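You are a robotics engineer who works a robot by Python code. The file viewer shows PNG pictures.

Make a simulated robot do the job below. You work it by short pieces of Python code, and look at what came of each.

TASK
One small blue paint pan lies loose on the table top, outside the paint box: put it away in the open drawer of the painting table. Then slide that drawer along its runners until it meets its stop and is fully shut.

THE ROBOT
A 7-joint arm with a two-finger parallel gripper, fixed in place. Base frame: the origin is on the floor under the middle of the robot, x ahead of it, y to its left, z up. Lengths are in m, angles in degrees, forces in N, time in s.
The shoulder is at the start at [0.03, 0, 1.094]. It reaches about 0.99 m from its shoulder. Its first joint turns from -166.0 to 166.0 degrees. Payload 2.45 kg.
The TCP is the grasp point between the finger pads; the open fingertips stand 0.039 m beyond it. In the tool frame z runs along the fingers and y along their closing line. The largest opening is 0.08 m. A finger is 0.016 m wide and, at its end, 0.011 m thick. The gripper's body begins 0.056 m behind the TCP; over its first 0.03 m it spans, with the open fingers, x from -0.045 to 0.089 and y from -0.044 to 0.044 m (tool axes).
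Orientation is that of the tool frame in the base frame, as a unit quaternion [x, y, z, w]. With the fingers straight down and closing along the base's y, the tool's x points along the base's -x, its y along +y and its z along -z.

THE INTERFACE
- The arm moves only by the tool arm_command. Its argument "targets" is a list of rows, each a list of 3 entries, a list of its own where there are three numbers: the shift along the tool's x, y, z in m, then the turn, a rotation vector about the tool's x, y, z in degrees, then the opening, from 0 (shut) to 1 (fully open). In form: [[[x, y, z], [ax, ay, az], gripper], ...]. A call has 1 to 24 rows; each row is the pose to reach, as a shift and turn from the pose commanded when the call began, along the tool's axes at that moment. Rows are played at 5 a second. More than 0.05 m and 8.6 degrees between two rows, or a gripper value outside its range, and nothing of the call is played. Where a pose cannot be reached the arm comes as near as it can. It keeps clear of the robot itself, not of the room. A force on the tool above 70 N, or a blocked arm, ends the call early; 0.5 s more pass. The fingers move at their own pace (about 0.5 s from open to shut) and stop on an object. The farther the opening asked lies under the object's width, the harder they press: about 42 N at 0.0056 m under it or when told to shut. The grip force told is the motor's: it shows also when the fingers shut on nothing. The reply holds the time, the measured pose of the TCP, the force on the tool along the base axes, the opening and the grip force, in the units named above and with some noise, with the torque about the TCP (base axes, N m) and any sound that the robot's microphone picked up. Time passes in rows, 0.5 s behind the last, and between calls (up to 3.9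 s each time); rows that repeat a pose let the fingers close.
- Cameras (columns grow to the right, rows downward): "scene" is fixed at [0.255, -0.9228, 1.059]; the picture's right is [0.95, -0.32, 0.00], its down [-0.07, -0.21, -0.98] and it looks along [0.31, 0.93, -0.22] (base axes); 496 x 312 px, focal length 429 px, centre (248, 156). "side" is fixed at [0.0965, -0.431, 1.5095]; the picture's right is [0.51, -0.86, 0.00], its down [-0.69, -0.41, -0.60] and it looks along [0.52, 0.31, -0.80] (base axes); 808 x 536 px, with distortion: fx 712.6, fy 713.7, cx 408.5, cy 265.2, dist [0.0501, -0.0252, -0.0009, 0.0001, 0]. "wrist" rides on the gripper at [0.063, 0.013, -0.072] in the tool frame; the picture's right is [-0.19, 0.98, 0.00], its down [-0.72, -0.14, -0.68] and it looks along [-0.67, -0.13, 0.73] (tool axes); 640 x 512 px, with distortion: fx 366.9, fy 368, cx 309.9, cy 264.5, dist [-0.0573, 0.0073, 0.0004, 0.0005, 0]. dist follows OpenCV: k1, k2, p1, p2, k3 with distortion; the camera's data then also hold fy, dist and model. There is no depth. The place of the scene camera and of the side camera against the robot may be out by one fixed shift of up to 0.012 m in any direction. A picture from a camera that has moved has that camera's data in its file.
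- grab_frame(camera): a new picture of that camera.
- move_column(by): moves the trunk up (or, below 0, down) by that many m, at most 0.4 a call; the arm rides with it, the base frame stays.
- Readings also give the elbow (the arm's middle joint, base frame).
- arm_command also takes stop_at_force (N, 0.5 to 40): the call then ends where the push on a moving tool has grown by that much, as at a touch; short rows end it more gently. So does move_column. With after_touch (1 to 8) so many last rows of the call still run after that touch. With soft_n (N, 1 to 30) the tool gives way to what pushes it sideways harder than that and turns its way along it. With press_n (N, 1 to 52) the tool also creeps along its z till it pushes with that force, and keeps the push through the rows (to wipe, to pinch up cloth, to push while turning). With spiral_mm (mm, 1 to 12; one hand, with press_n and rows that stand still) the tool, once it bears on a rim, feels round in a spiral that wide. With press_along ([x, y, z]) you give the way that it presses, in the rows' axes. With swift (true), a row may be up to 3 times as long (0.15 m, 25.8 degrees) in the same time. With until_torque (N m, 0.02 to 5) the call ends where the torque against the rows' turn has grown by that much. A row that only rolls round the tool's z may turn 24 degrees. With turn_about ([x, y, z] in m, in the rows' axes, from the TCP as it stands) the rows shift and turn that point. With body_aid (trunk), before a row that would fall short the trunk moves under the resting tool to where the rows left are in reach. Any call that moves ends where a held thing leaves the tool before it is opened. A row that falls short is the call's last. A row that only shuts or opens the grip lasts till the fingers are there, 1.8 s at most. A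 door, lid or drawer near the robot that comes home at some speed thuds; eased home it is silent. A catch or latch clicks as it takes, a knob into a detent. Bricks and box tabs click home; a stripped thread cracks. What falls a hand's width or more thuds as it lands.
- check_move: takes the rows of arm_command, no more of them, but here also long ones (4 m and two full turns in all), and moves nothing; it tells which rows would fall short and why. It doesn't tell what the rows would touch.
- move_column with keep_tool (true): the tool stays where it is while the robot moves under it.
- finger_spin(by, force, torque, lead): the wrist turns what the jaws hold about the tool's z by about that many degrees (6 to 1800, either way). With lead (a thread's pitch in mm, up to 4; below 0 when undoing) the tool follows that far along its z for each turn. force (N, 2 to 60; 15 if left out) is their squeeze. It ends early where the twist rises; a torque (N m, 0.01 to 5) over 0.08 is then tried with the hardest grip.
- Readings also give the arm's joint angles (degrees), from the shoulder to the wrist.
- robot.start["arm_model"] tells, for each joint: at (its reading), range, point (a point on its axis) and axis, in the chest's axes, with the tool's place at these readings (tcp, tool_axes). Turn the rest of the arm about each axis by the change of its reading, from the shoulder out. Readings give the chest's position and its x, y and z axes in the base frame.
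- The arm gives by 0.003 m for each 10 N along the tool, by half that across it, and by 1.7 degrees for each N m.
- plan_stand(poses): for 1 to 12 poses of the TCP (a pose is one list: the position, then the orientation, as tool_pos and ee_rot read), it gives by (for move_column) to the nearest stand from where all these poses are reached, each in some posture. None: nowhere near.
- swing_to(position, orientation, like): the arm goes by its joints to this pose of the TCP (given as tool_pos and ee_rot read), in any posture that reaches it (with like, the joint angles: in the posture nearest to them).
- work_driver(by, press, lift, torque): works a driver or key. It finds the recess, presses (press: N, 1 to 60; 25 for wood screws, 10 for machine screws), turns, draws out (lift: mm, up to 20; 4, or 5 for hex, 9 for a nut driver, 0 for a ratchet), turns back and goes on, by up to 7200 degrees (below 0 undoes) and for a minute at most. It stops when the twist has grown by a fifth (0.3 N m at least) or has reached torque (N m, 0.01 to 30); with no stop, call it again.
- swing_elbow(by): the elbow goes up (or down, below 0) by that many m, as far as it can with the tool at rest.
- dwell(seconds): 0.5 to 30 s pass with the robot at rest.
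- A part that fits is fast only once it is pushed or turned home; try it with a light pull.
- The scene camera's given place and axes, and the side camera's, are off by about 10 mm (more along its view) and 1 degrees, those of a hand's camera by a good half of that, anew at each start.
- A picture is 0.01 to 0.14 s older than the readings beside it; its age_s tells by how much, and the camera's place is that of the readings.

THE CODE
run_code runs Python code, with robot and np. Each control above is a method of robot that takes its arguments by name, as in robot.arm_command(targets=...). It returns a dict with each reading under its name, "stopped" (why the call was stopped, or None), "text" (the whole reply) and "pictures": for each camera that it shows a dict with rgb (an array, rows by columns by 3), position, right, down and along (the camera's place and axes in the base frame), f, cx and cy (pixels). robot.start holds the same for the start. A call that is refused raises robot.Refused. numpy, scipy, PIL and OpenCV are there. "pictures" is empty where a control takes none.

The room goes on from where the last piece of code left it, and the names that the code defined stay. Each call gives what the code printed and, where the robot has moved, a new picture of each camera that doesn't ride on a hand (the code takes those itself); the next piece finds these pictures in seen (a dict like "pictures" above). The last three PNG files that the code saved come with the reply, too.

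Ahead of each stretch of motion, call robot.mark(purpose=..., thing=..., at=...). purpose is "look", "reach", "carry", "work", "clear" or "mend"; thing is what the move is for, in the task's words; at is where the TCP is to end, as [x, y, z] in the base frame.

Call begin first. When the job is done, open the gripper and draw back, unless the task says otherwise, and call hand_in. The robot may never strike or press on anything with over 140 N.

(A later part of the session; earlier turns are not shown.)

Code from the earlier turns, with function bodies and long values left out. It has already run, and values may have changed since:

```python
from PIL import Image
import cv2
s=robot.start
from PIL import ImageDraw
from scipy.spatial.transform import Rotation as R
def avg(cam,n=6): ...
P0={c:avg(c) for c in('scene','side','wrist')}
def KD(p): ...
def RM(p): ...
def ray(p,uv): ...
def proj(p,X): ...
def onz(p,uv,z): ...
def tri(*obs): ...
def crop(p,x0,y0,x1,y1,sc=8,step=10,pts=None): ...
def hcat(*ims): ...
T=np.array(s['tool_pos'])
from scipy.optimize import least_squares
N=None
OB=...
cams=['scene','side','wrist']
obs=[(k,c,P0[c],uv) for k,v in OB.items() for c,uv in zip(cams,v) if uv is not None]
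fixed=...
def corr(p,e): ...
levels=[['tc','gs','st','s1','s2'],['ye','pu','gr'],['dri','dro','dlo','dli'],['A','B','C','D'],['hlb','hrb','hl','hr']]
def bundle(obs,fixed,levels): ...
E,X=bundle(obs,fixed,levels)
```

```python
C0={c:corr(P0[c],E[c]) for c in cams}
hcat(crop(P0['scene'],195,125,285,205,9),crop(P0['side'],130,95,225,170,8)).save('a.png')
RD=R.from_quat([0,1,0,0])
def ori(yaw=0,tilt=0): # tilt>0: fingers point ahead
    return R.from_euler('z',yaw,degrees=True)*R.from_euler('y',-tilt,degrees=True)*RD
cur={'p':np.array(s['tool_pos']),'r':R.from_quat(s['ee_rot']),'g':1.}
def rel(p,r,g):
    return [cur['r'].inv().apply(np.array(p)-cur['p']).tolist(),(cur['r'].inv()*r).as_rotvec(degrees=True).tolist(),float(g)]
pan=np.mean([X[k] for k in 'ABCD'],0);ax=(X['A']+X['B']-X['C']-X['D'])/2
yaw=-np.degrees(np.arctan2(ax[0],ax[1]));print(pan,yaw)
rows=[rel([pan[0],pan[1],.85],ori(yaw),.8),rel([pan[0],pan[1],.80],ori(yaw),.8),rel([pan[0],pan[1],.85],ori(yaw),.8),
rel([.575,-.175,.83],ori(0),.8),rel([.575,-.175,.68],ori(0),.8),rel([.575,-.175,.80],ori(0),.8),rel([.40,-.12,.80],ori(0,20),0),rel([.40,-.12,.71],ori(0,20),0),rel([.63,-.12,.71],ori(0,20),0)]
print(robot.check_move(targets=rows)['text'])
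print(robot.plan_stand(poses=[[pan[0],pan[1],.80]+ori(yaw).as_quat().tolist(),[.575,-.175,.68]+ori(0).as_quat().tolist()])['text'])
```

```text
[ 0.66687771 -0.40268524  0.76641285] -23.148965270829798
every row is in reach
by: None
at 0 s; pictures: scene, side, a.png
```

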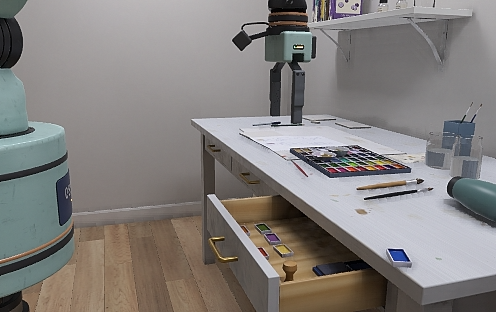

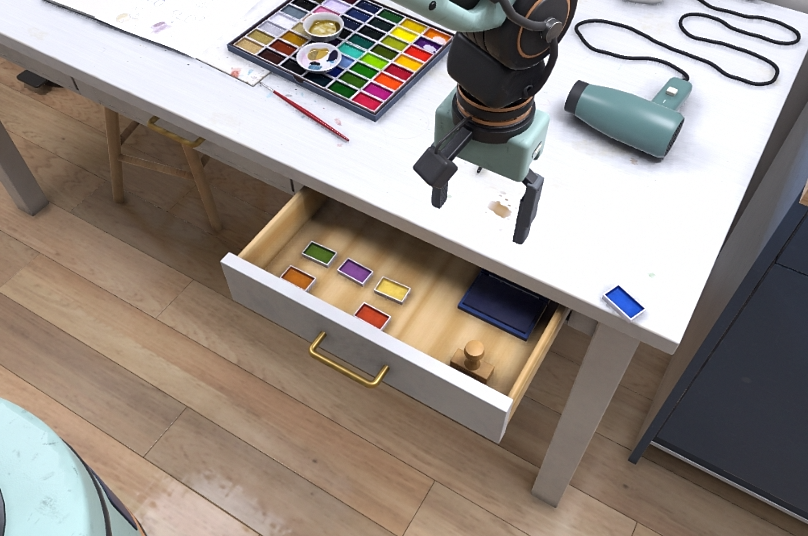

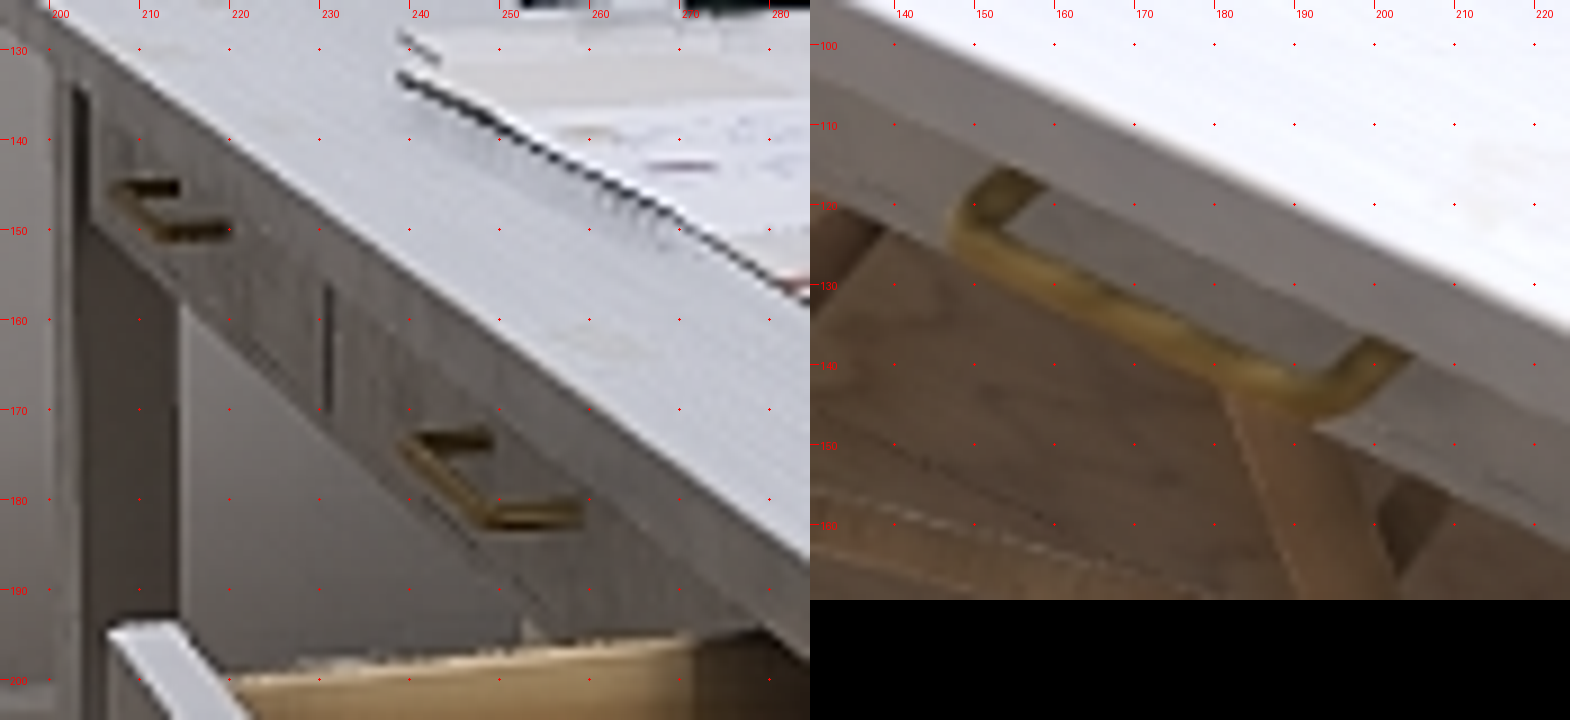

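```python
print(tri((C0['scene'],(240,174)),(C0['side'],(148.7,123.5))),tri((C0['scene'],(248.7,182.2)),(C0['side'],(193.3,145))))
for p,r in [([pan[0],pan[1],.80],ori(yaw)),([pan[0],pan[1],.85],ori(yaw)),([.575,-.175,.68],ori()),([.64,-.12,.71],ori(0,20)),(T,ori())]:
    o=robot.plan_stand(poses=[[float(v) for v in p]+r.as_quat().tolist()]);print(p,o['text'],'|',robot.check_move(targets=[rel(p,r,.8)])['text'])
am=s['arm_model'];pt=np.array(am['point']);axs=np.array(am['axis']);ch=np.array(s['chest position'])
def fk(q):
    Rm=R.identity();t=np.zeros(3);J=[]
    for i in range(7):
        J.append(Rm.apply(pt[i])+t+ch)
        Ri=R.from_rotvec(axs[i]*np.radians(q[i]-am['at'][i]));t=t+Rm.apply(pt[i]-Ri.apply(pt[i]));Rm=Rm*Ri
    return Rm.apply(am['tcp'])+t+ch,Rm*R.from_matrix(np.array(am['tool_axes']).T),np.array(J)
def ik(p,r,q0):
    f=lambda q:np.r_[(fk(q)[0]-p)*1000,(fk(q)[1]*r.inv()).as_rotvec(degrees=True)*3,(q-q0)*.01]
    lo,hi=np.array(am['range']).T;o=least_squares(f,q0,bounds=(lo,hi));return o.x.round(1),o.fun[:6].round(2)
q0=np.array(am['at'])
for z in(.85,.80):print(ik(np.r_[pan[:2],z],ori(yaw),q0))
print(ik(np.array([.575,-.175,.68]),ori(),q0));print(ik(np.array([.63,-.12,.71]),ori(0,20),q0));print(ik(np.array([.40,-.12,.71]),ori(0,20),q0))
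```

```text
(array([0.66453096, 0.41912645, 0.67723032]), [array([ 0., -0.]), array([-0. ,  0.1])]) (array([0.6637027 , 0.32171621, 0.67655849]), [array([ 0.2, -0.1]), array([-0.2,  0.3])])
[np.float64(0.6668777064889309), np.float64(-0.4026852436161892), 0.8] by: None | every row is in reach
[np.float64(0.6668777064889309), np.float64(-0.4026852436161892), 0.85] by: None | every row is in reach
[0.575, -0.175, 0.68] by: 0.0 | every row is in reach
[0.64, -0.12, 0.71] by: 0.0 | every row is in reach
[ 0.5354 -0.2494  1.0001] by: 0.0 | every row is in reach
(array([33.7, 72.3,  3.8, 43.3, -4. , 64.6, -7.7]), array([-0.,  0.,  0., -0., -0.,  0.]))
(array([33.6, 77.2,  3.7, 40.9, -4.1, 62. , -7.7]), array([-0.  ,  0.  ,  0.  , -0.  , -0.01,  0.  ]))
(array([ 19.8,  67.4,   2.7,  89.7,  -6.4,  23.1, -12.9]), array([-0., -0.,  0.,  0.,  0.,  0.]))
(array([ 17.3,  63.4,   5.9,  97.1,  -0.1,   0.3, -15.4]), array([ 0., -0.,  0.,  0.,  0.,  0.]))
(array([ 30.2,  58.3,   8. , 134.5,  -4.1, -30.5, -23.1]), array([ 0., -0.,  0.,  0.,  0.,  0.]))
at 0 s; pictures: scene, side
```

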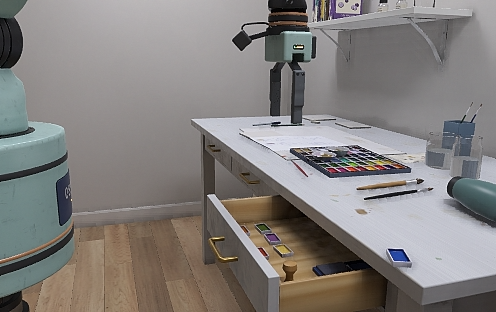

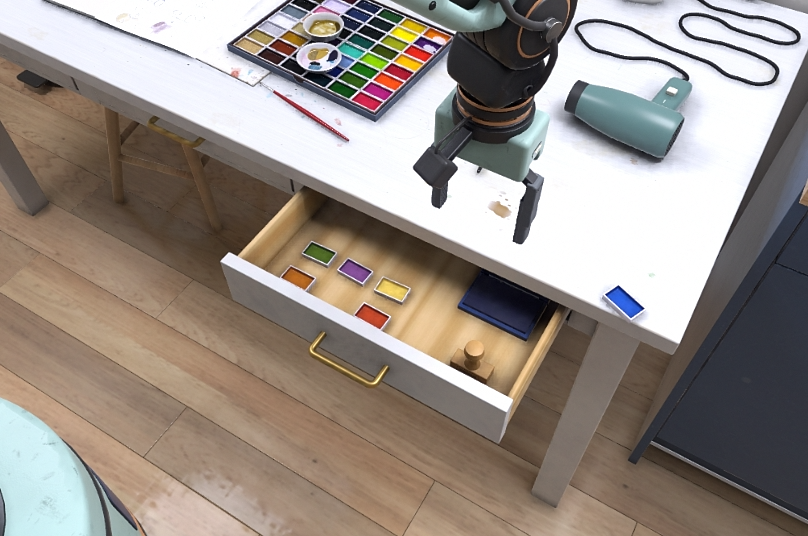

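```python
from scipy.spatial.transform import Slerp
from math import comb
def ss(t): t=np.clip(t,0,1);return t*t*(3-2*t)
def path(ctrl,r1,g1,n,rw=(0,1),gw=(0,1)):
    # Bezier from the present pose, eased along its arc length
    Cp=np.array([cur['p']]+[np.array(c,float) for c in ctrl]);m=len(Cp)-1;u=np.linspace(0,1,400)
    B=sum(comb(m,i)*(u**i*(1-u)**(m-i))[:,None]*Cp[i] for i in range(m+1))
    L=np.r_[0,np.cumsum(np.linalg.norm(np.diff(B,axis=0),axis=1))];L/=L[-1]
    sl=Slerp([0,1],R.concatenate([cur['r'],r1]));W=[]
    for k in range(1,n+1):
        t=k/n;a=ss(t)
        W.append((np.array([np.interp(a,L,B[:,j]) for j in range(3)]),sl(float(ss((t-rw[0])/(rw[1]-rw[0])))),cur['g']+(g1-cur['g'])*ss((t-gw[0])/(gw[1]-gw[0]))))
    return W
def play(W,**kw):
    o=robot.arm_command(targets=[rel(*w) for w in W],**kw);print(o['text'])
    if o['stopped']: cur.update(p=np.array(o['tool_pos']),r=R.from_quat(o['ee_rot']),g=W[-1][2])
    else: cur.update(p=np.array(W[-1][0]),r=W[-1][1],g=W[-1][2])
    return o
hov=[float(pan[0]),float(pan[1]),.838]
W=path([[pan[0],pan[1],.93],hov],ori(yaw),.8,12,rw=(0,.9),gw=(0,.5))
print(robot.check_move(targets=[rel(*w) for w in W])['text'])
robot.mark(purpose='reach',thing='blue paint pan',at=[hov[0],hov[1],.803])
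o1=play(W)
P1={c:avg(c) for c in cams}
Image.fromarray(P1['wrist']['rgb']).resize((1280,1024),Image.BICUBIC).save('a.png')
hcat(crop(P1['scene'],360,150,450,290,7),crop(P1['side'],580,220,700,350,7)).save('b.png')
```

```text
every row is in reach
clock: 3.0
tool_pos: [0.6671, -0.4021, 0.8396]
ee_rot: [0.201, 0.98, -0.002, 0.0]
force: [-0.6, -0.3, -0.1]
ft_torque: [-0.01, -0.01, 0.01]
opening: 0.0648
gripper_force: 0.1
joint angles: [32.9, 73.3, 1.8, 42.8, -2.3, 63.9, -8.3]
elbow: [0.3681, -0.2129, 1.1711]
joints allow a turn about the tool's z of: [190.0, -180.0]
trunk travel left (down, up): [-0.122, 0.418]
chest position: [0.001, 0.0004, 1.0926]
chest axes: [[1.0, -0.0002, -0.0003], [0.0002, 1.0, 0.0001], [0.0003, -0.0001, 1.0]]
at 3 s; pictures: scene, side, a.png, b.png
```

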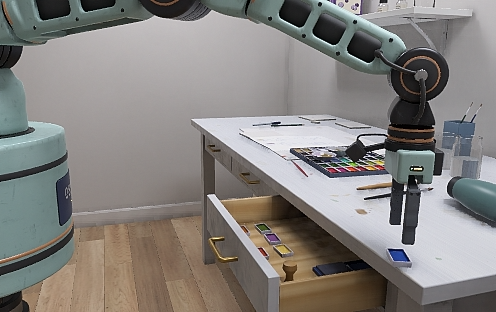

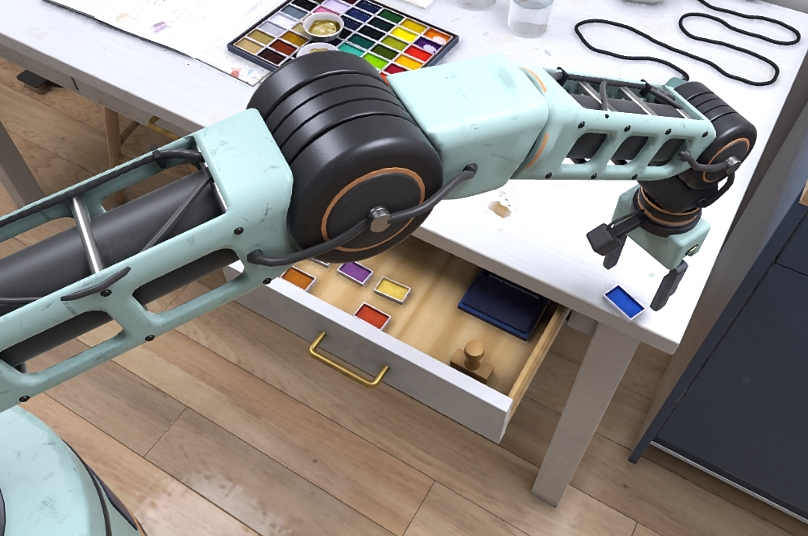

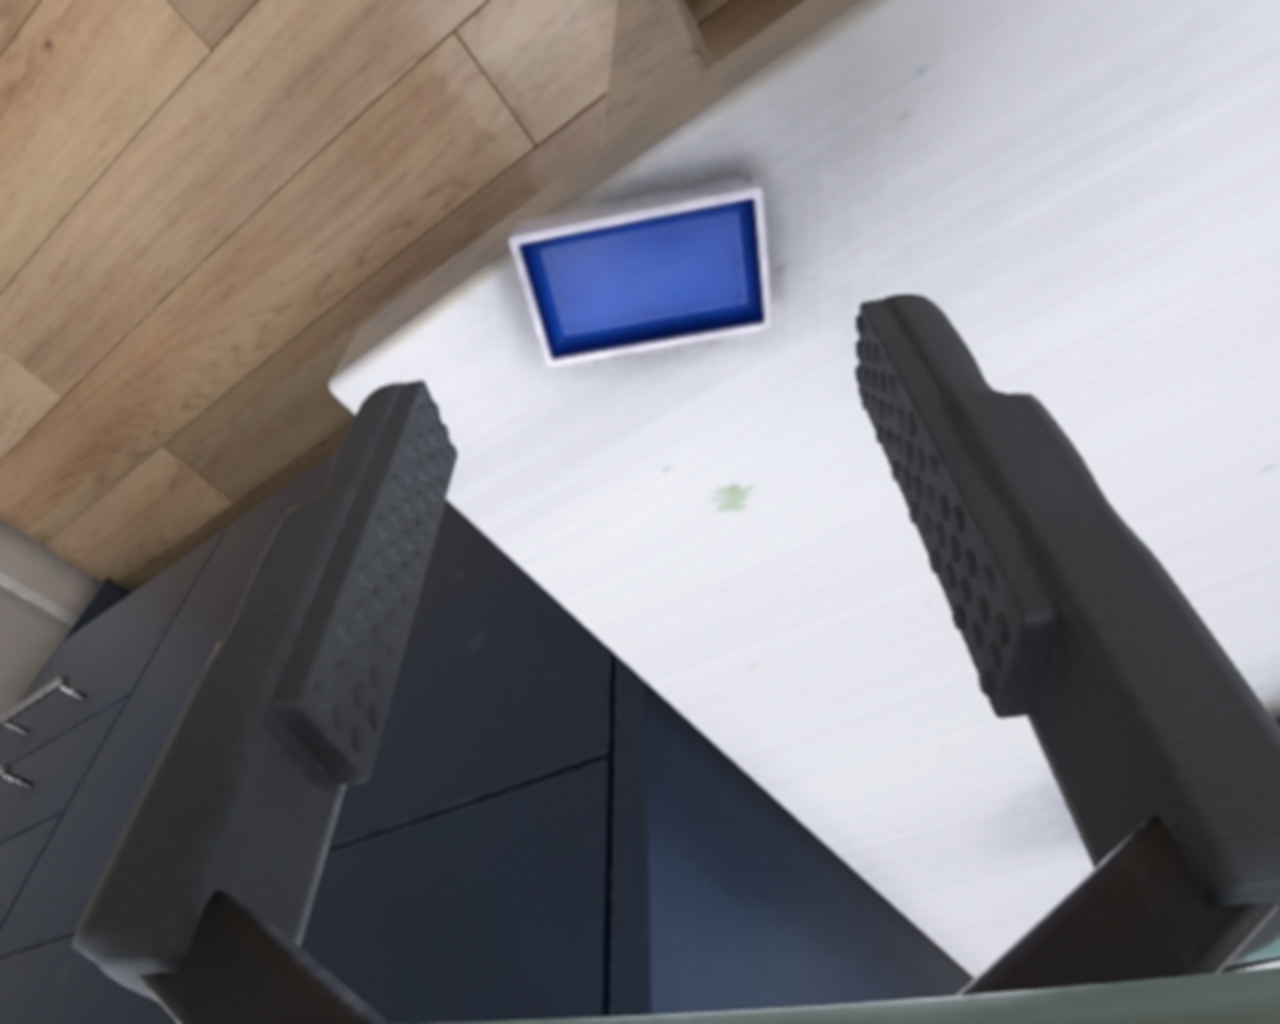

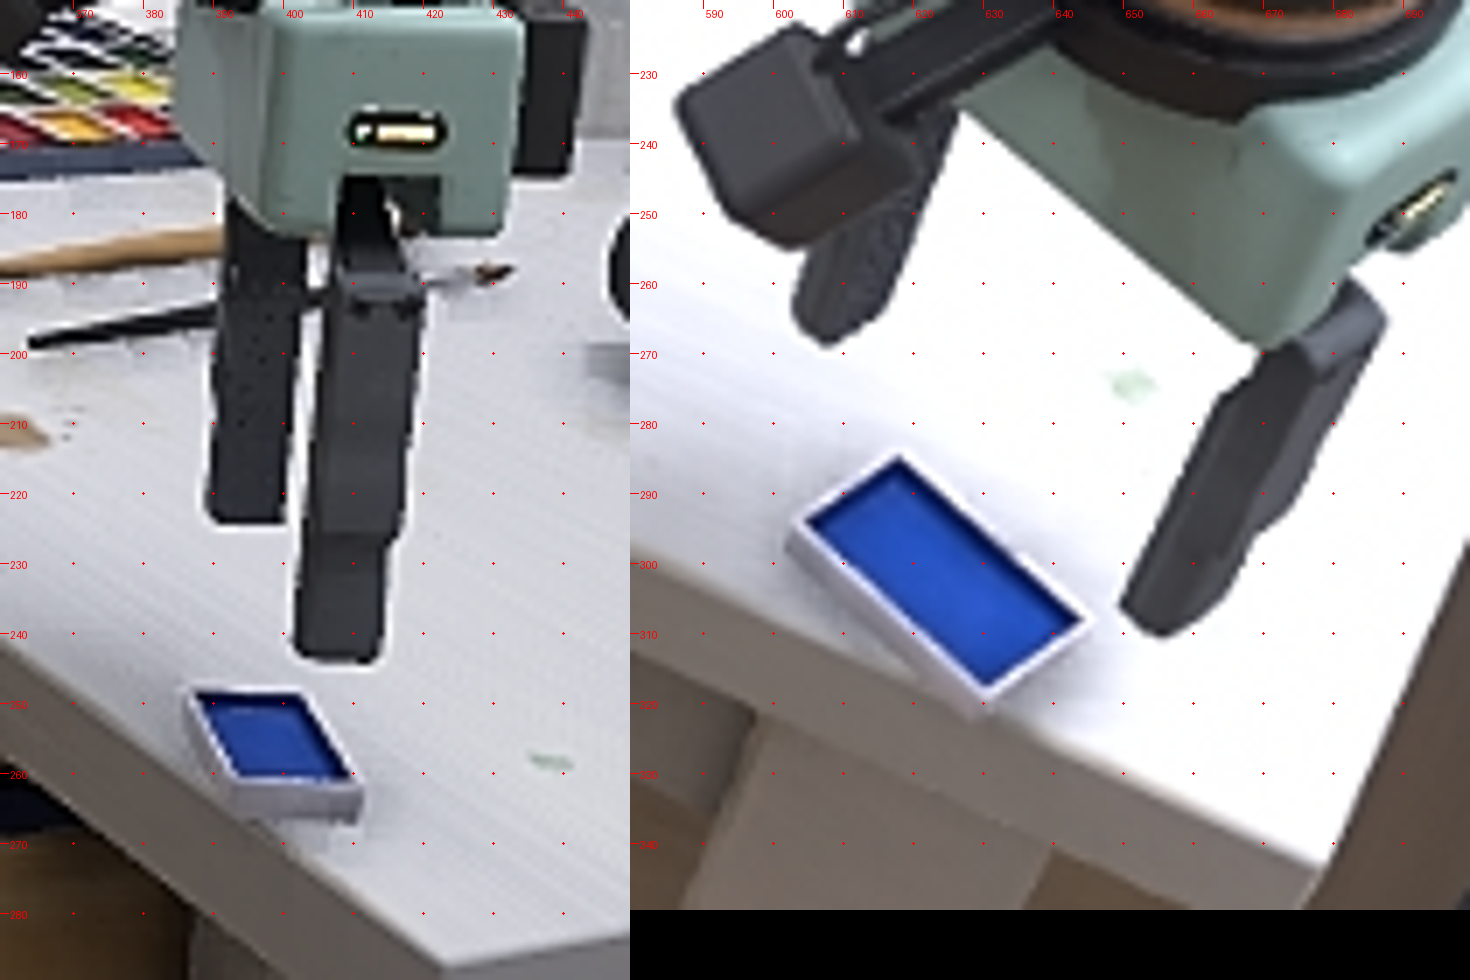

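```python
def toolpose(pw): # tool pose from the wrist picture's own camera data
    Mt=R.from_quat(s['ee_rot']).inv().as_matrix()@RM(s['pictures']['wrist']).T
    ct=R.from_quat(s['ee_rot']).inv().apply(s['pictures']['wrist']['position']-T)
    r=R.from_matrix(RM(pw).T@Mt.T);return pw['position']-r.apply(ct),r
T1,R1=toolpose(P1['wrist']);print(T1,R1.as_quat())
obs1=obs+[(n,'wrist',P1['wrist'],uv) for n,uv in dict(A=(376.7,99.3),B=(381.7,160.7),C=(276.3,178.7),D=(259.3,122.3),gs=(365.7,248.3),tc=(163.7,192.7)).items()]
E,X=bundle(obs1,fixed,levels)
C1={c:corr(P1[c],E[c]) for c in cams}
for ob in [[('scene',(389.3,224)),('side',(608,269)),('wrist',(431.3,151.7))],[('scene',(401.7,241.5)),('side',(649.5,306)),('wrist',(211.3,190.3))]]:
    Y,e=tri(*[(C1[c],uv) for c,uv in ob]);print(Y,e,R1.inv().apply(Y-T1))
pan=np.mean([X[k] for k in 'ABCD'],0);ax=(X['A']+X['B']-X['C']-X['D'])/2
print(pan,-np.degrees(np.arctan2(ax[0],ax[1])),R1.inv().apply(pan-T1))
oc=[onz(C1['wrist'],uv,pan[2]) for uv in[(380.5,93),(385,164),(274,183),(254,119)]];print([np.linalg.norm(oc[i]-oc[i-1]).round(4) for i in range(4)])
```

```text
[ 0.66556739 -0.40422688  0.83743005] [ 1.99980896e-01  9.79798322e-01 -1.67253069e-03  3.03069660e-04]
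cost 12.147979729765762 n 196
scene [-5.2 -5.9 11.8] [-0.55 -0.23 -0.48]
side [-1.5 -0.5  8. ] [-0.01  0.06 -0.1 ]
wrist [-4.2 -2.4  7.5] [ 0.48 -0.34 -0.12]
A [ 0.6638 -0.378   0.7664] [[-0.4, -0.5], [-0.0, 0.1], [0.0, -0.0], [-0.0, 0.1]]
B [ 0.6861 -0.3875  0.7666] [[-0.0, -0.1], [0.3, 0.0], [-0.0, 0.6], [-0.0, -0.2]]
C [ 0.6687 -0.4275  0.767 ] [[0.2, 0.3], [-0.0, 0.0], [0.0, -0.1]]
D [ 0.6464 -0.4182  0.7668] [[-0.0, 0.1], [0.1, 0.2], [0.1, -0.0]]
br [ 0.7746 -0.1414  0.7618] [[0.2, -0.1], [-0.1, -0.1], [-0.1, -0.1]]
dlb [0.4772 0.0982 0.6312] [[0.0, -0.0], [-0.0, 0.0]]
dli [0.4962 0.0982 0.7241] [[-0.4, -0.0], [0.1, -0.1]]
dlo [0.4776 0.0976 0.7242] [[-0.0, 0.1], [-0.0, -0.0]]
dri [ 0.496  -0.3376  0.7241] [[0.5, -0.4], [0.3, 0.1], [0.2, -0.3]]
dro [ 0.4773 -0.3374  0.7243] [[0.2, 0.1], [-0.1, 0.1]]
gr [0.6034 0.0301 0.6487] [[0.1, 0.1], [0.1, 0.2], [0.1, 0.1]]
gs [ 0.7304 -0.4179  0.7574] [[0.2, 0.2], [-0.1, -0.0], [-0.1, -0.1], [0.0, -0.0]]
hl [ 0.4457 -0.0703  0.6783] [[-0.2, 0.2], [0.0, -0.1]]
hlb [ 0.4763 -0.0696  0.6782] [[0.3, -0.3], [-0.1, 0.2]]
hr [ 0.4444 -0.1683  0.6782] [[-0.4, -0.0], [0.2, -0.2]]
hrb [ 0.4765 -0.1704  0.6783] [[0.5, -0.0], [-0.2, 0.2]]
ink1 [ 0.6277 -0.1962  0.6468] [[-0.5, 0.1], [-0.1, 0.0], [-0.1, 0.3]]
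ink2 [ 0.6273 -0.3044  0.6481] [[-0.3, 0.1], [-0.1, 0.2]]
pu [ 0.6033 -0.0348  0.6487] [[0.1, 0.0], [-0.1, -0.1], [-0.1, -0.0]]
s1 [ 0.7526 -0.199   0.7575] [[0.3, 0.3], [0.1, 0.0], [0.2, -0.2]]
s2 [ 0.7451 -0.2071  0.7573] [[0.1, 0.1], [0.2, -0.1], [0.1, -0.2]]
st [ 0.7315 -0.1987  0.7573] [[-0.1, 0.2], [-0.1, -0.3], [-0.2, -0.0]]
stamp [ 0.5488 -0.2601  0.7003] [[0.3, 0.0], [0.5, -0.2], [0.2, -0.4]]
tc [ 0.6489 -0.4798  0.7567] [[-0.2, -0.4], [-0.0, -0.2], [-0.0, -0.5], [-0.1, 0.3]]
tcb [ 0.6493 -0.4799  0.7291] [[-0.2, 0.2], [-0.2, 0.1], [-0.1, 0.4]]
ye [ 0.6032 -0.1     0.6486] [[-0.1, -0.1], [-0.1, 0.0], [-0.1, 0.0]]
scene [-0.6  0. ]
scene [-0.3 -0.2]
side [-1.4 -0.4]
side [0.5 0.4]
wrist [-5.7  0.9]
wrist [1.6 0.2]
[ 0.67165603 -0.36997557  0.80364228] [array([ 0.6, -0.3]), array([-0.5,  0.3]), array([-0.8, -0.9])] [0.00786346 0.03400421 0.03367071]
[ 0.64629741 -0.43194138  0.80329502] [array([-0.2, -0. ]), array([0.1, 0.2]), array([0.9, 1.1])] [ 0.00691099 -0.03294144  0.03423047]
[ 0.66624586 -0.40278662  0.76670673] -23.419627915246924 [2.95139681e-05 1.81415492e-03 7.07179609e-02]
[np.float64(0.047), np.float64(0.0281), np.float64(0.0463), np.float64(0.0277)]
at 3 s; pictures: none, as the robot has not moved
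```

```python
def intool(pw,uv,x=.0075):
    Tt,Rt=toolpose(pw);o,d=ray(corr(pw,E['wrist']),uv);o=Rt.inv().apply(o-Tt);d=Rt.inv().apply(d)
    return (o+d*(x-o[0])/d[0]).round(4)
print(intool(P0['wrist'],(452,141)),intool(P0['wrist'],(193,187)),intool(P0['wrist'],(544,283)))
print(intool(P1['wrist'],(431.3,151.7)),intool(P1['wrist'],(211.3,190.3)),intool(P1['wrist'],(513,310)))
def br(p):
    q=dict(p);q['rgb']=(255*(p['rgb']/255.)**.55).astype(np.uint8);return q
hcat(crop(br(P0['wrist']),400,120,640,512,3,20),crop(br(P1['wrist']),400,120,640,512,3,20)).save('a.png')
hcat(crop(br(P0['wrist']),0,120,240,512,3,20),crop(br(P1['wrist']),0,120,240,512,3,20)).save('b.png')
print([robot.grab_frame(camera='wrist')['pictures']['wrist']['position'] for i in range(3)],P1['wrist']['position'])
```

```text
[0.0075 0.0413 0.0382] [ 0.0075 -0.0403  0.0384] [ 0.0075  0.0413 -0.0206]
[0.0075 0.0342 0.0338] [ 0.0075 -0.0329  0.0339] [ 0.0075  0.034  -0.0256]
[array([ 0.6138, -0.3659,  0.91  ]), array([ 0.6138, -0.3659,  0.91  ]), array([ 0.6138, -0.3659,  0.91  ])] [ 0.6138 -0.3659  0.91  ]
at 3 s; pictures: a.png, b.png
```

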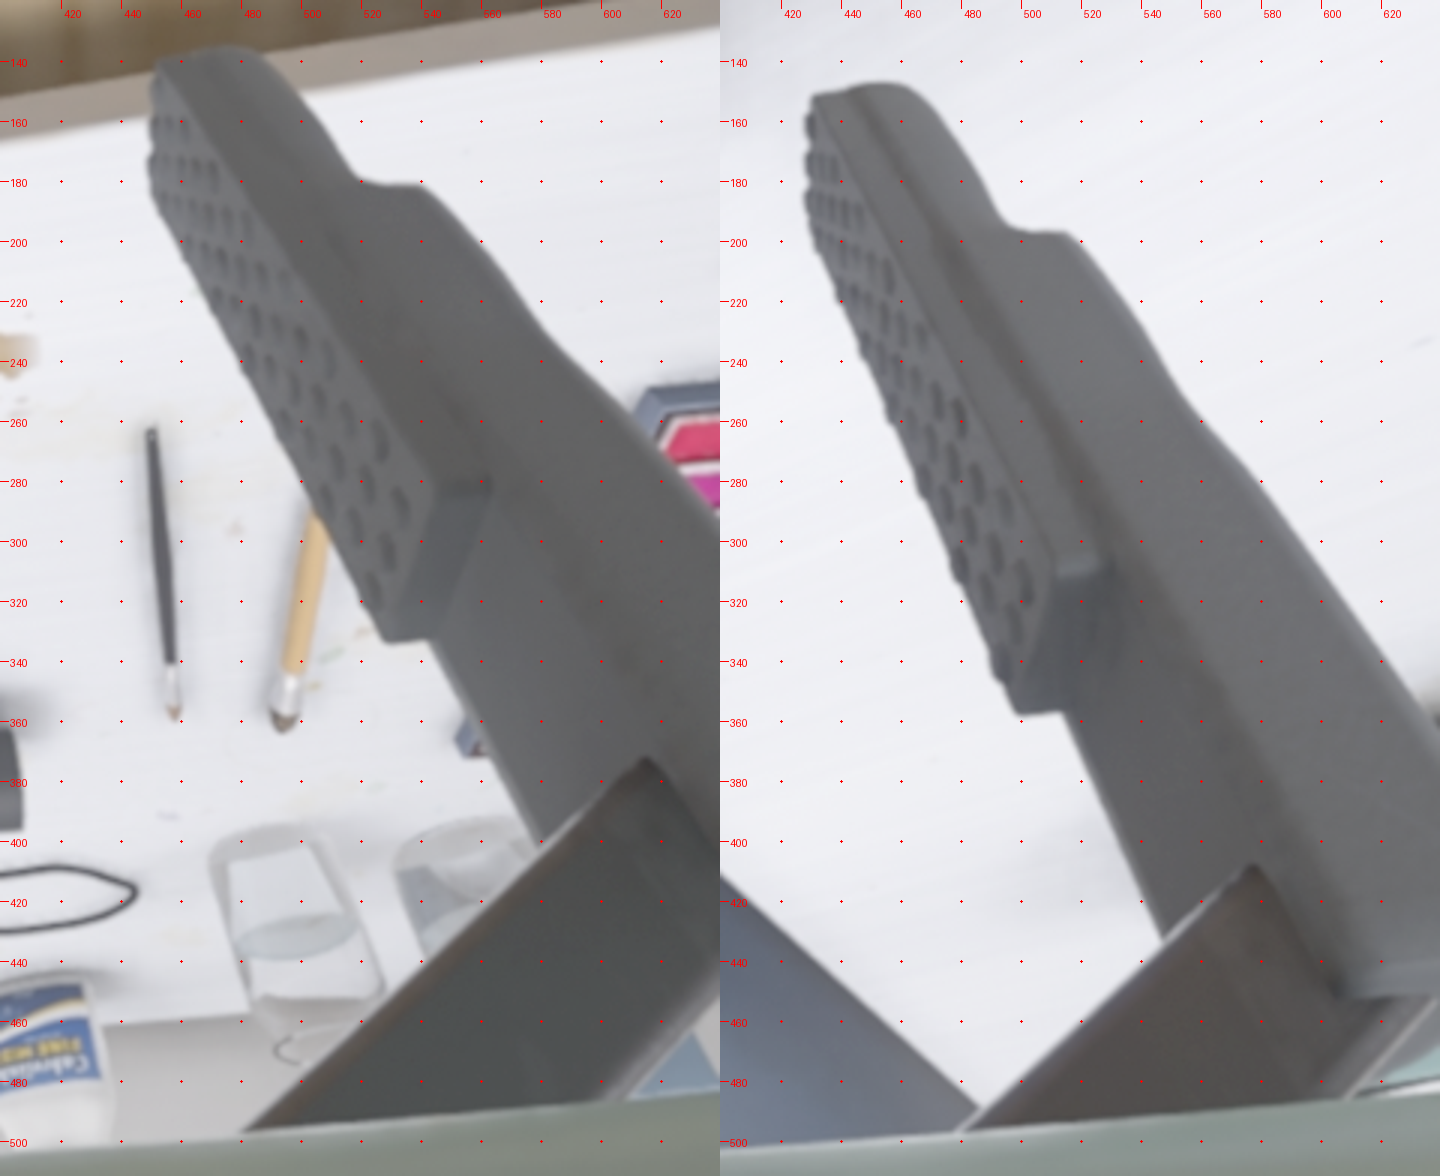

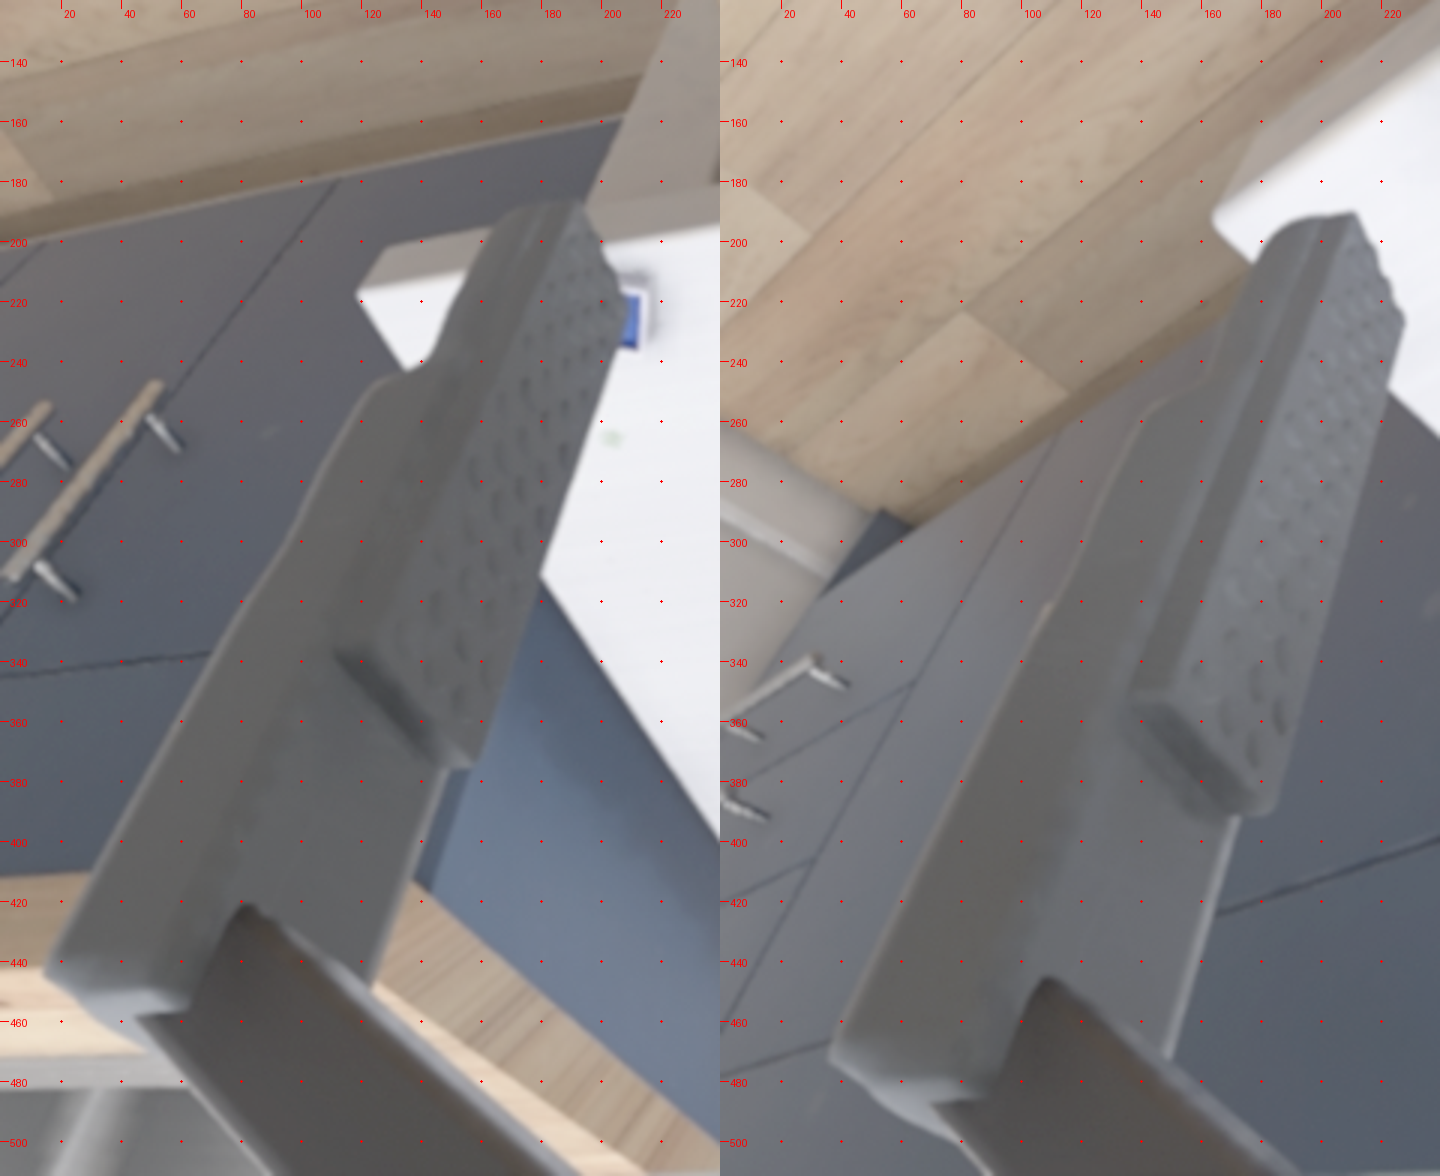

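```python
gp=[.6668,-.4023,.7912]
robot.mark(purpose='reach',thing='blue paint pan',at=gp)
o2=play(path([gp],ori(-23.4),.7,7,gw=(0,.4)))
P2={c:avg(c,4) for c in cams}
T2,R2=toolpose(P2['wrist']);print(T2,R2.inv().apply(pan-T2))
crop(P2['wrist'],170,100,490,300,4,20).save('a.png')
hcat(crop(P2['scene'],365,210,435,290,10),crop(P2['side'],580,260,670,340,9)).save('b.png')
```

```text
clock: 5.1
tool_pos: [0.6676, -0.4028, 0.7918]
ee_rot: [0.204, 0.979, -0.003, -0.001]
force: [0.6, 0.4, 0.1]
ft_torque: [0.01, 0.03, -0.02]
opening: 0.0548
gripper_force: 0.1
joint angles: [32.7, 78.2, 1.6, 40.0, -2.1, 61.9, -7.8]
elbow: [0.3711, -0.2183, 1.1396]
joints allow a turn about the tool's z of: [190.0, -180.0]
trunk travel left (down, up): [-0.122, 0.418]
chest position: [0.001, 0.0004, 1.0925]
chest axes: [[1.0, -0.0002, -0.0003], [0.0002, 1.0, 0.0001], [0.0003, -0.0001, 1.0]]
[ 0.66730556 -0.4029201   0.79155773] [ 0.00099184 -0.0002392   0.02485301]
at 5 s; pictures: scene, side, a.png, b.png
```

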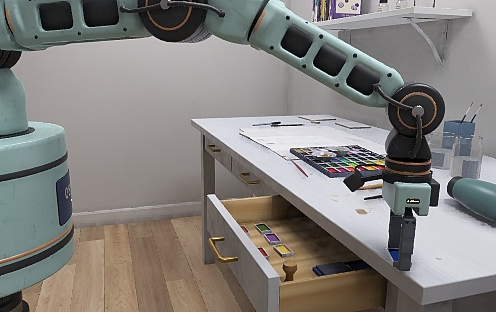

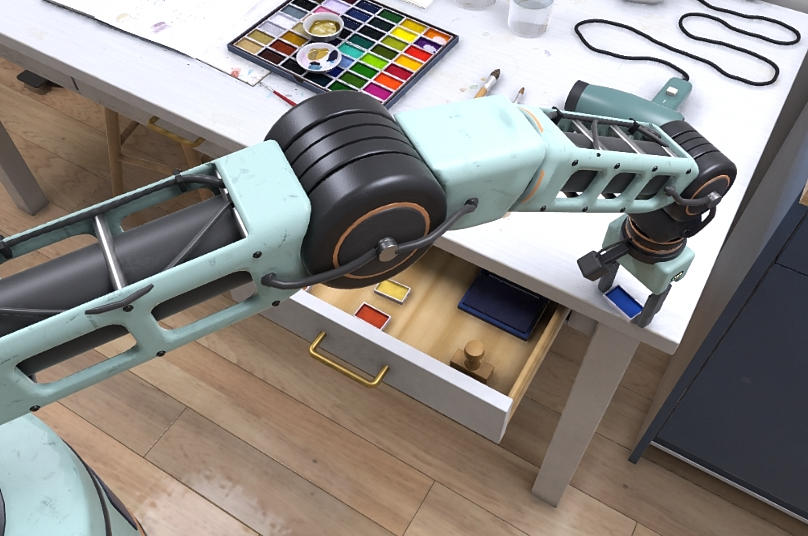

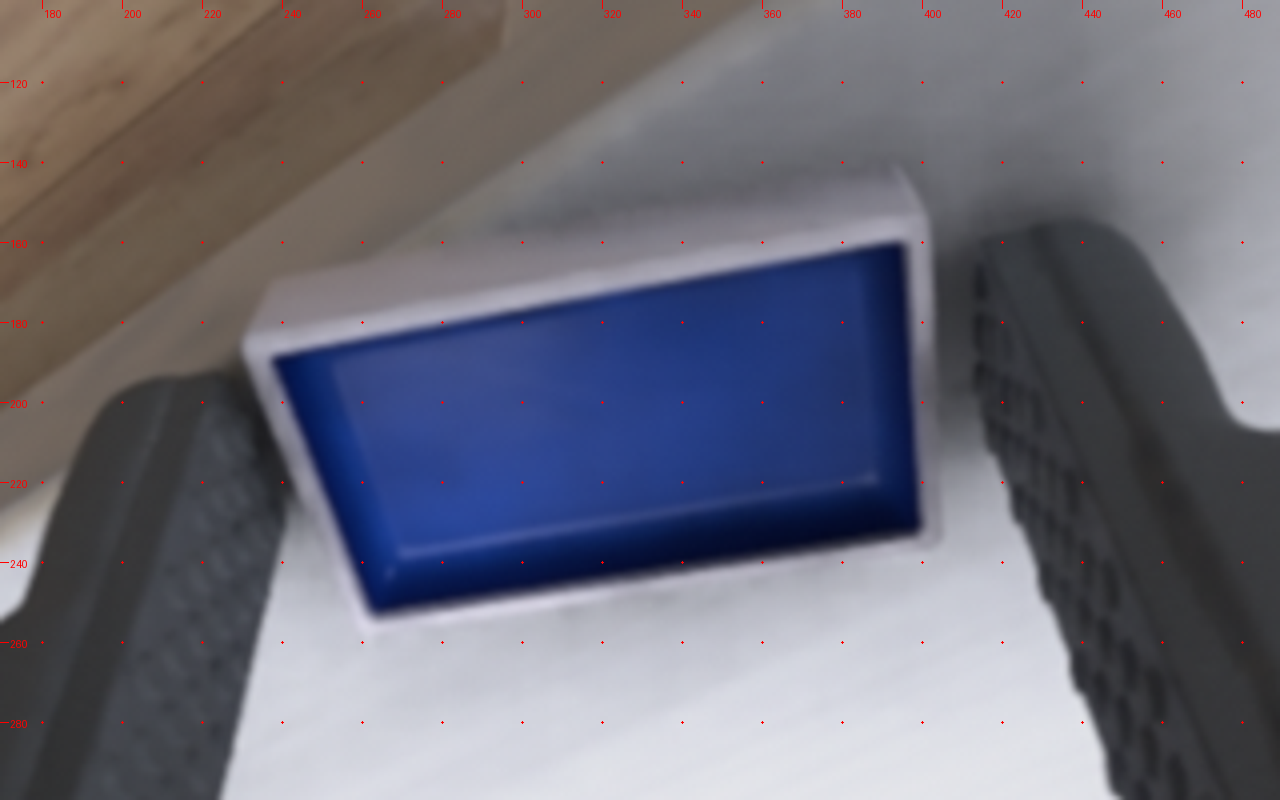

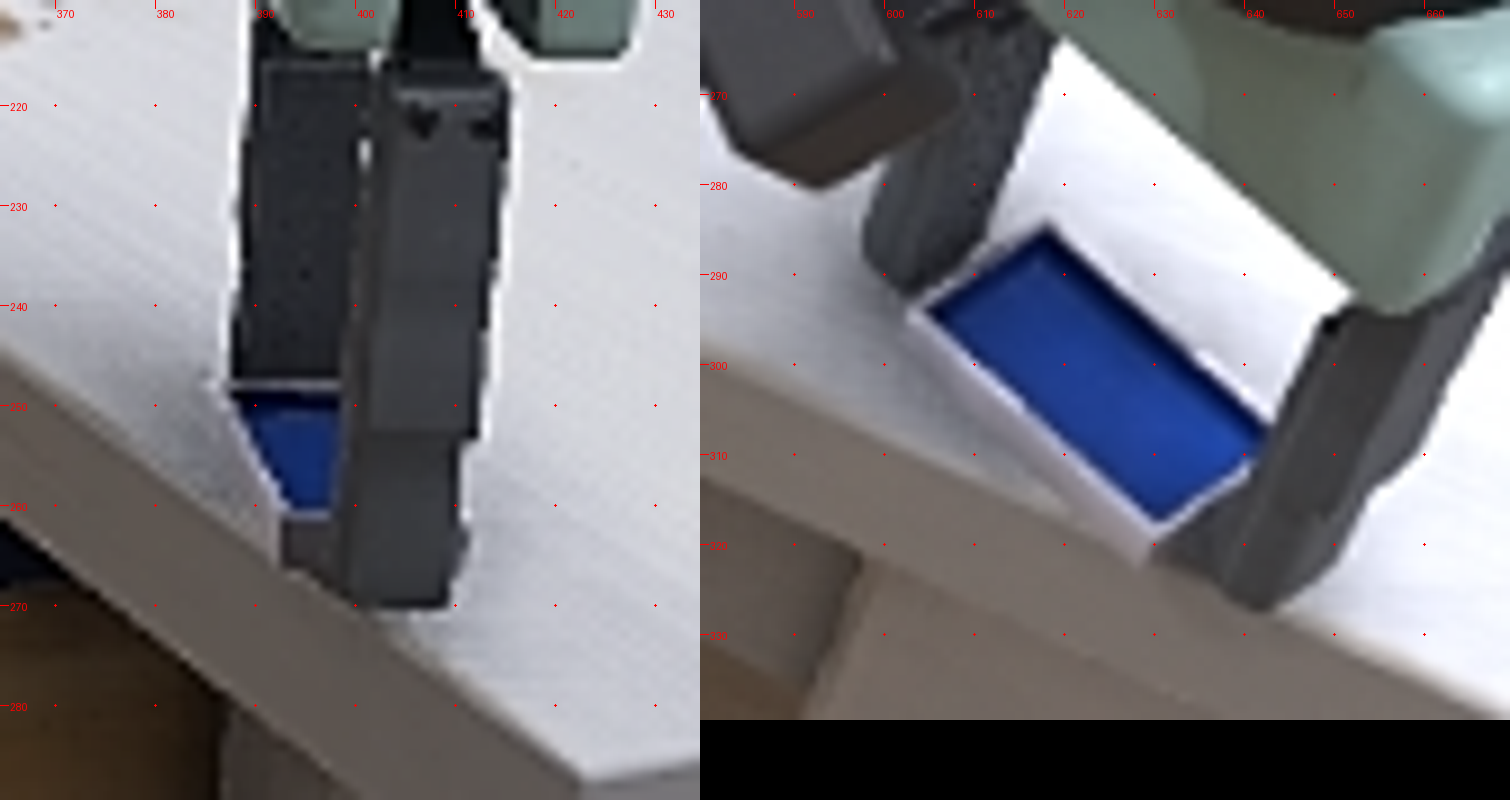

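```python
print(intool(P2['wrist'],(415.5,159)),intool(P2['wrist'],(224,193)))
r=ori(-23.4)
robot.mark(purpose='reach',thing='blue paint pan',at=[.6663,-.4023,.7872])
o3=play([(np.array([.6665,-.4023,.7893]),r,.64),(np.array([.6663,-.4023,.788]),r,.53),(np.array([.6663,-.4023,.7872]),r,.53),(np.array([.6663,-.4023,.7872]),r,.53)])
P3={c:avg(c,4) for c in cams}
T3,R3=toolpose(P3['wrist']);print(T3,R3.inv().apply(pan-T3))
crop(P3['wrist'],170,100,490,300,4,20).save('a.png')
```

```text
[0.0075 0.0292 0.031 ] [ 0.0075 -0.0281  0.0308]
clock: 6.0
tool_pos: [0.6677, -0.402, 0.7887]
ee_rot: [0.204, 0.979, -0.002, -0.001]
force: [-0.4, 1.3, 2.8]
ft_torque: [0.02, 0.03, -0.01]
opening: 0.0471
gripper_force: 32.1
joint angles: [32.7, 78.4, 1.6, 40.0, -2.1, 61.7, -7.8]
elbow: [0.3706, -0.2195, 1.1346]
joints allow a turn about the tool's z of: [190.0, -180.0]
trunk travel left (down, up): [-0.122, 0.418]
chest position: [0.0007, 0.0005, 1.0926]
chest axes: [[1.0, -0.0002, -0.0001], [0.0002, 1.0, -0.0001], [0.0001, 0.0001, 1.0]]
[ 0.66546121 -0.40245837  0.78914679] [-8.86351342e-04  7.71322230e-05  2.24385440e-02]
at 6 s; pictures: scene, side, a.png
```

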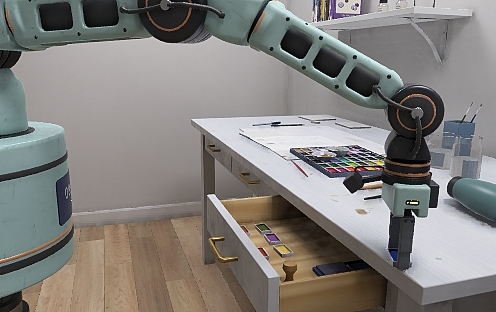

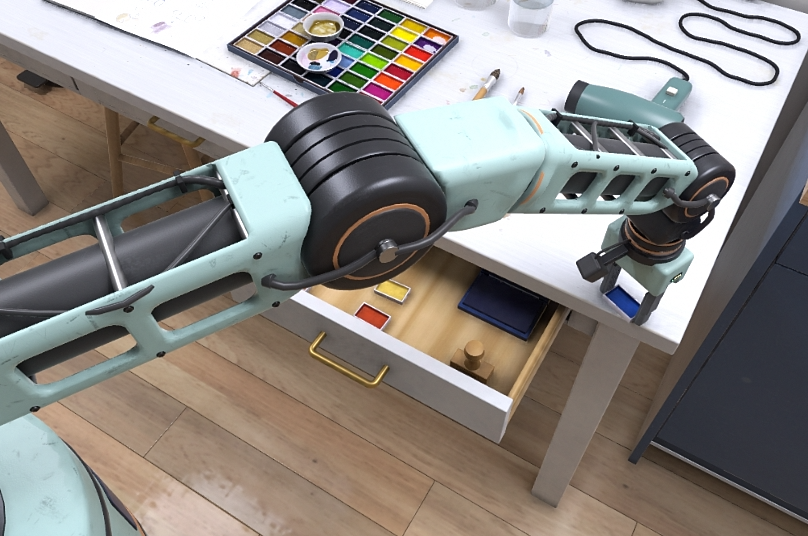

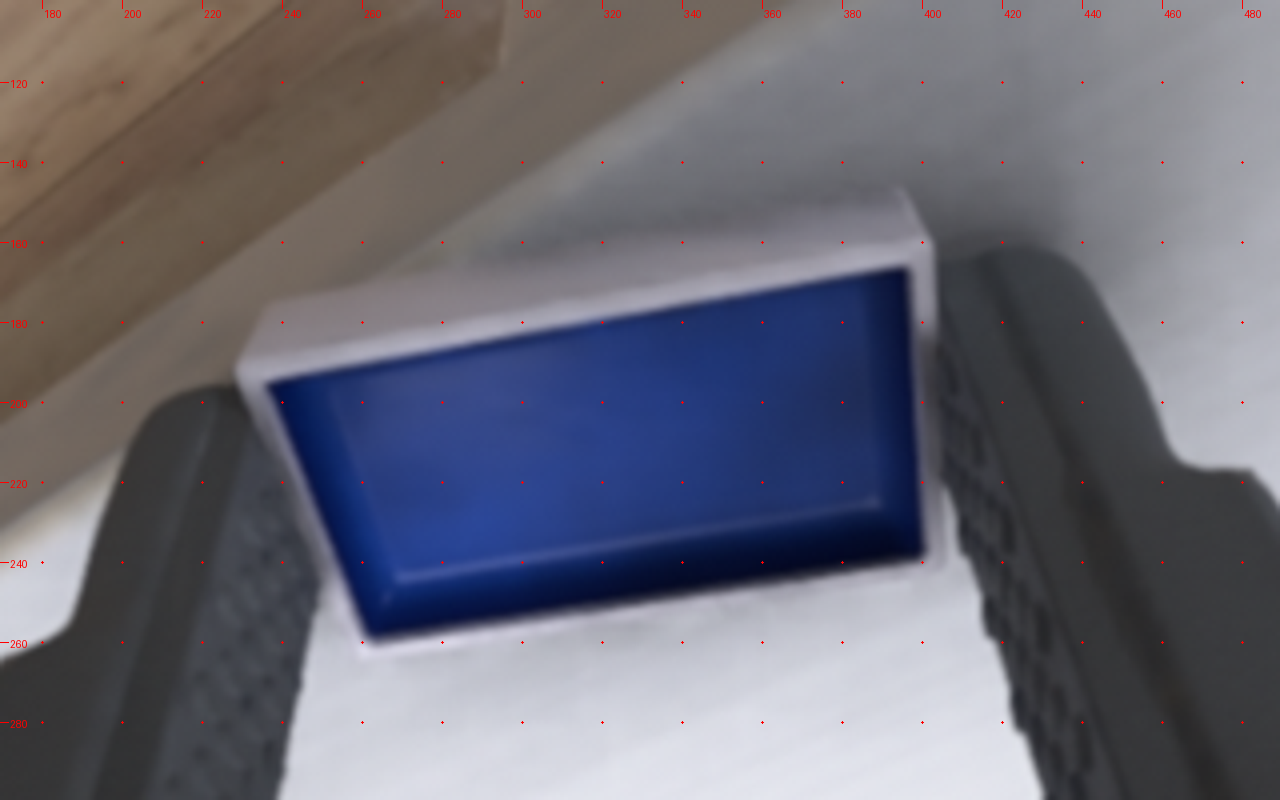

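```python
px,py=.593,-.177
W=path([[.666,-.402,.865],[.61,-.33,.86],[px,py,.86],[px,py,.80],[px,py,.75],[px,py,.686]],ori(0),.53,17,rw=(.15,.7))
for w in W:print(w[0].round(3))
print(robot.check_move(targets=[rel(*w) for w in W])['text'])
robot.mark(purpose='carry',thing='blue paint pan',at=[px,py,.671])
o4=play(W)
P4={c:avg(c,4) for c in cams}
T4,R4=toolpose(P4['wrist']);print(T4)
Image.fromarray(P4['wrist']['rgb']).resize((1280,1024),Image.BICUBIC).save('a.png')
crop(P4['scene'],195,150,400,312,6).save('b.png')
```

```text
[ 0.666 -0.402  0.791]
[ 0.665 -0.401  0.802]
[ 0.662 -0.395  0.817]
[ 0.654 -0.382  0.832]
[ 0.644 -0.36   0.843]
[ 0.633 -0.333  0.847]
[ 0.623 -0.303  0.848]
[ 0.614 -0.271  0.843]
[ 0.606 -0.24   0.833]
[ 0.599 -0.212  0.817]
[ 0.595 -0.192  0.793]
[ 0.594 -0.181  0.765]
[ 0.593 -0.178  0.74 ]
[ 0.593 -0.177  0.718]
[ 0.593 -0.177  0.701]
[ 0.593 -0.177  0.69 ]
[ 0.593 -0.177  0.686]
every row is in reach
clock: 9.9
tool_pos: [0.5924, -0.1776, 0.6877]
ee_rot: [0.001, 1.0, -0.002, -0.001]
force: [-0.1, -0.6, 0.2]
ft_torque: [0.0, 0.02, -0.01]
opening: 0.0471
gripper_force: 25.3
joint angles: [19.8, 67.9, 3.5, 86.1, -7.9, 26.4, -11.3]
elbow: [0.3991, -0.1286, 1.2095]
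joints allow a turn about the tool's z of: [230.0, -200.0]
trunk travel left (down, up): [-0.122, 0.418]
chest position: [0.001, 0.0004, 1.0925]
chest axes: [[1.0, -0.0001, -0.0004], [0.0001, 1.0, 0.0001], [0.0004, -0.0001, 1.0]]
[ 0.59205102 -0.17799682  0.68438066]
at 10 s; pictures: scene, side, a.png, b.png
```

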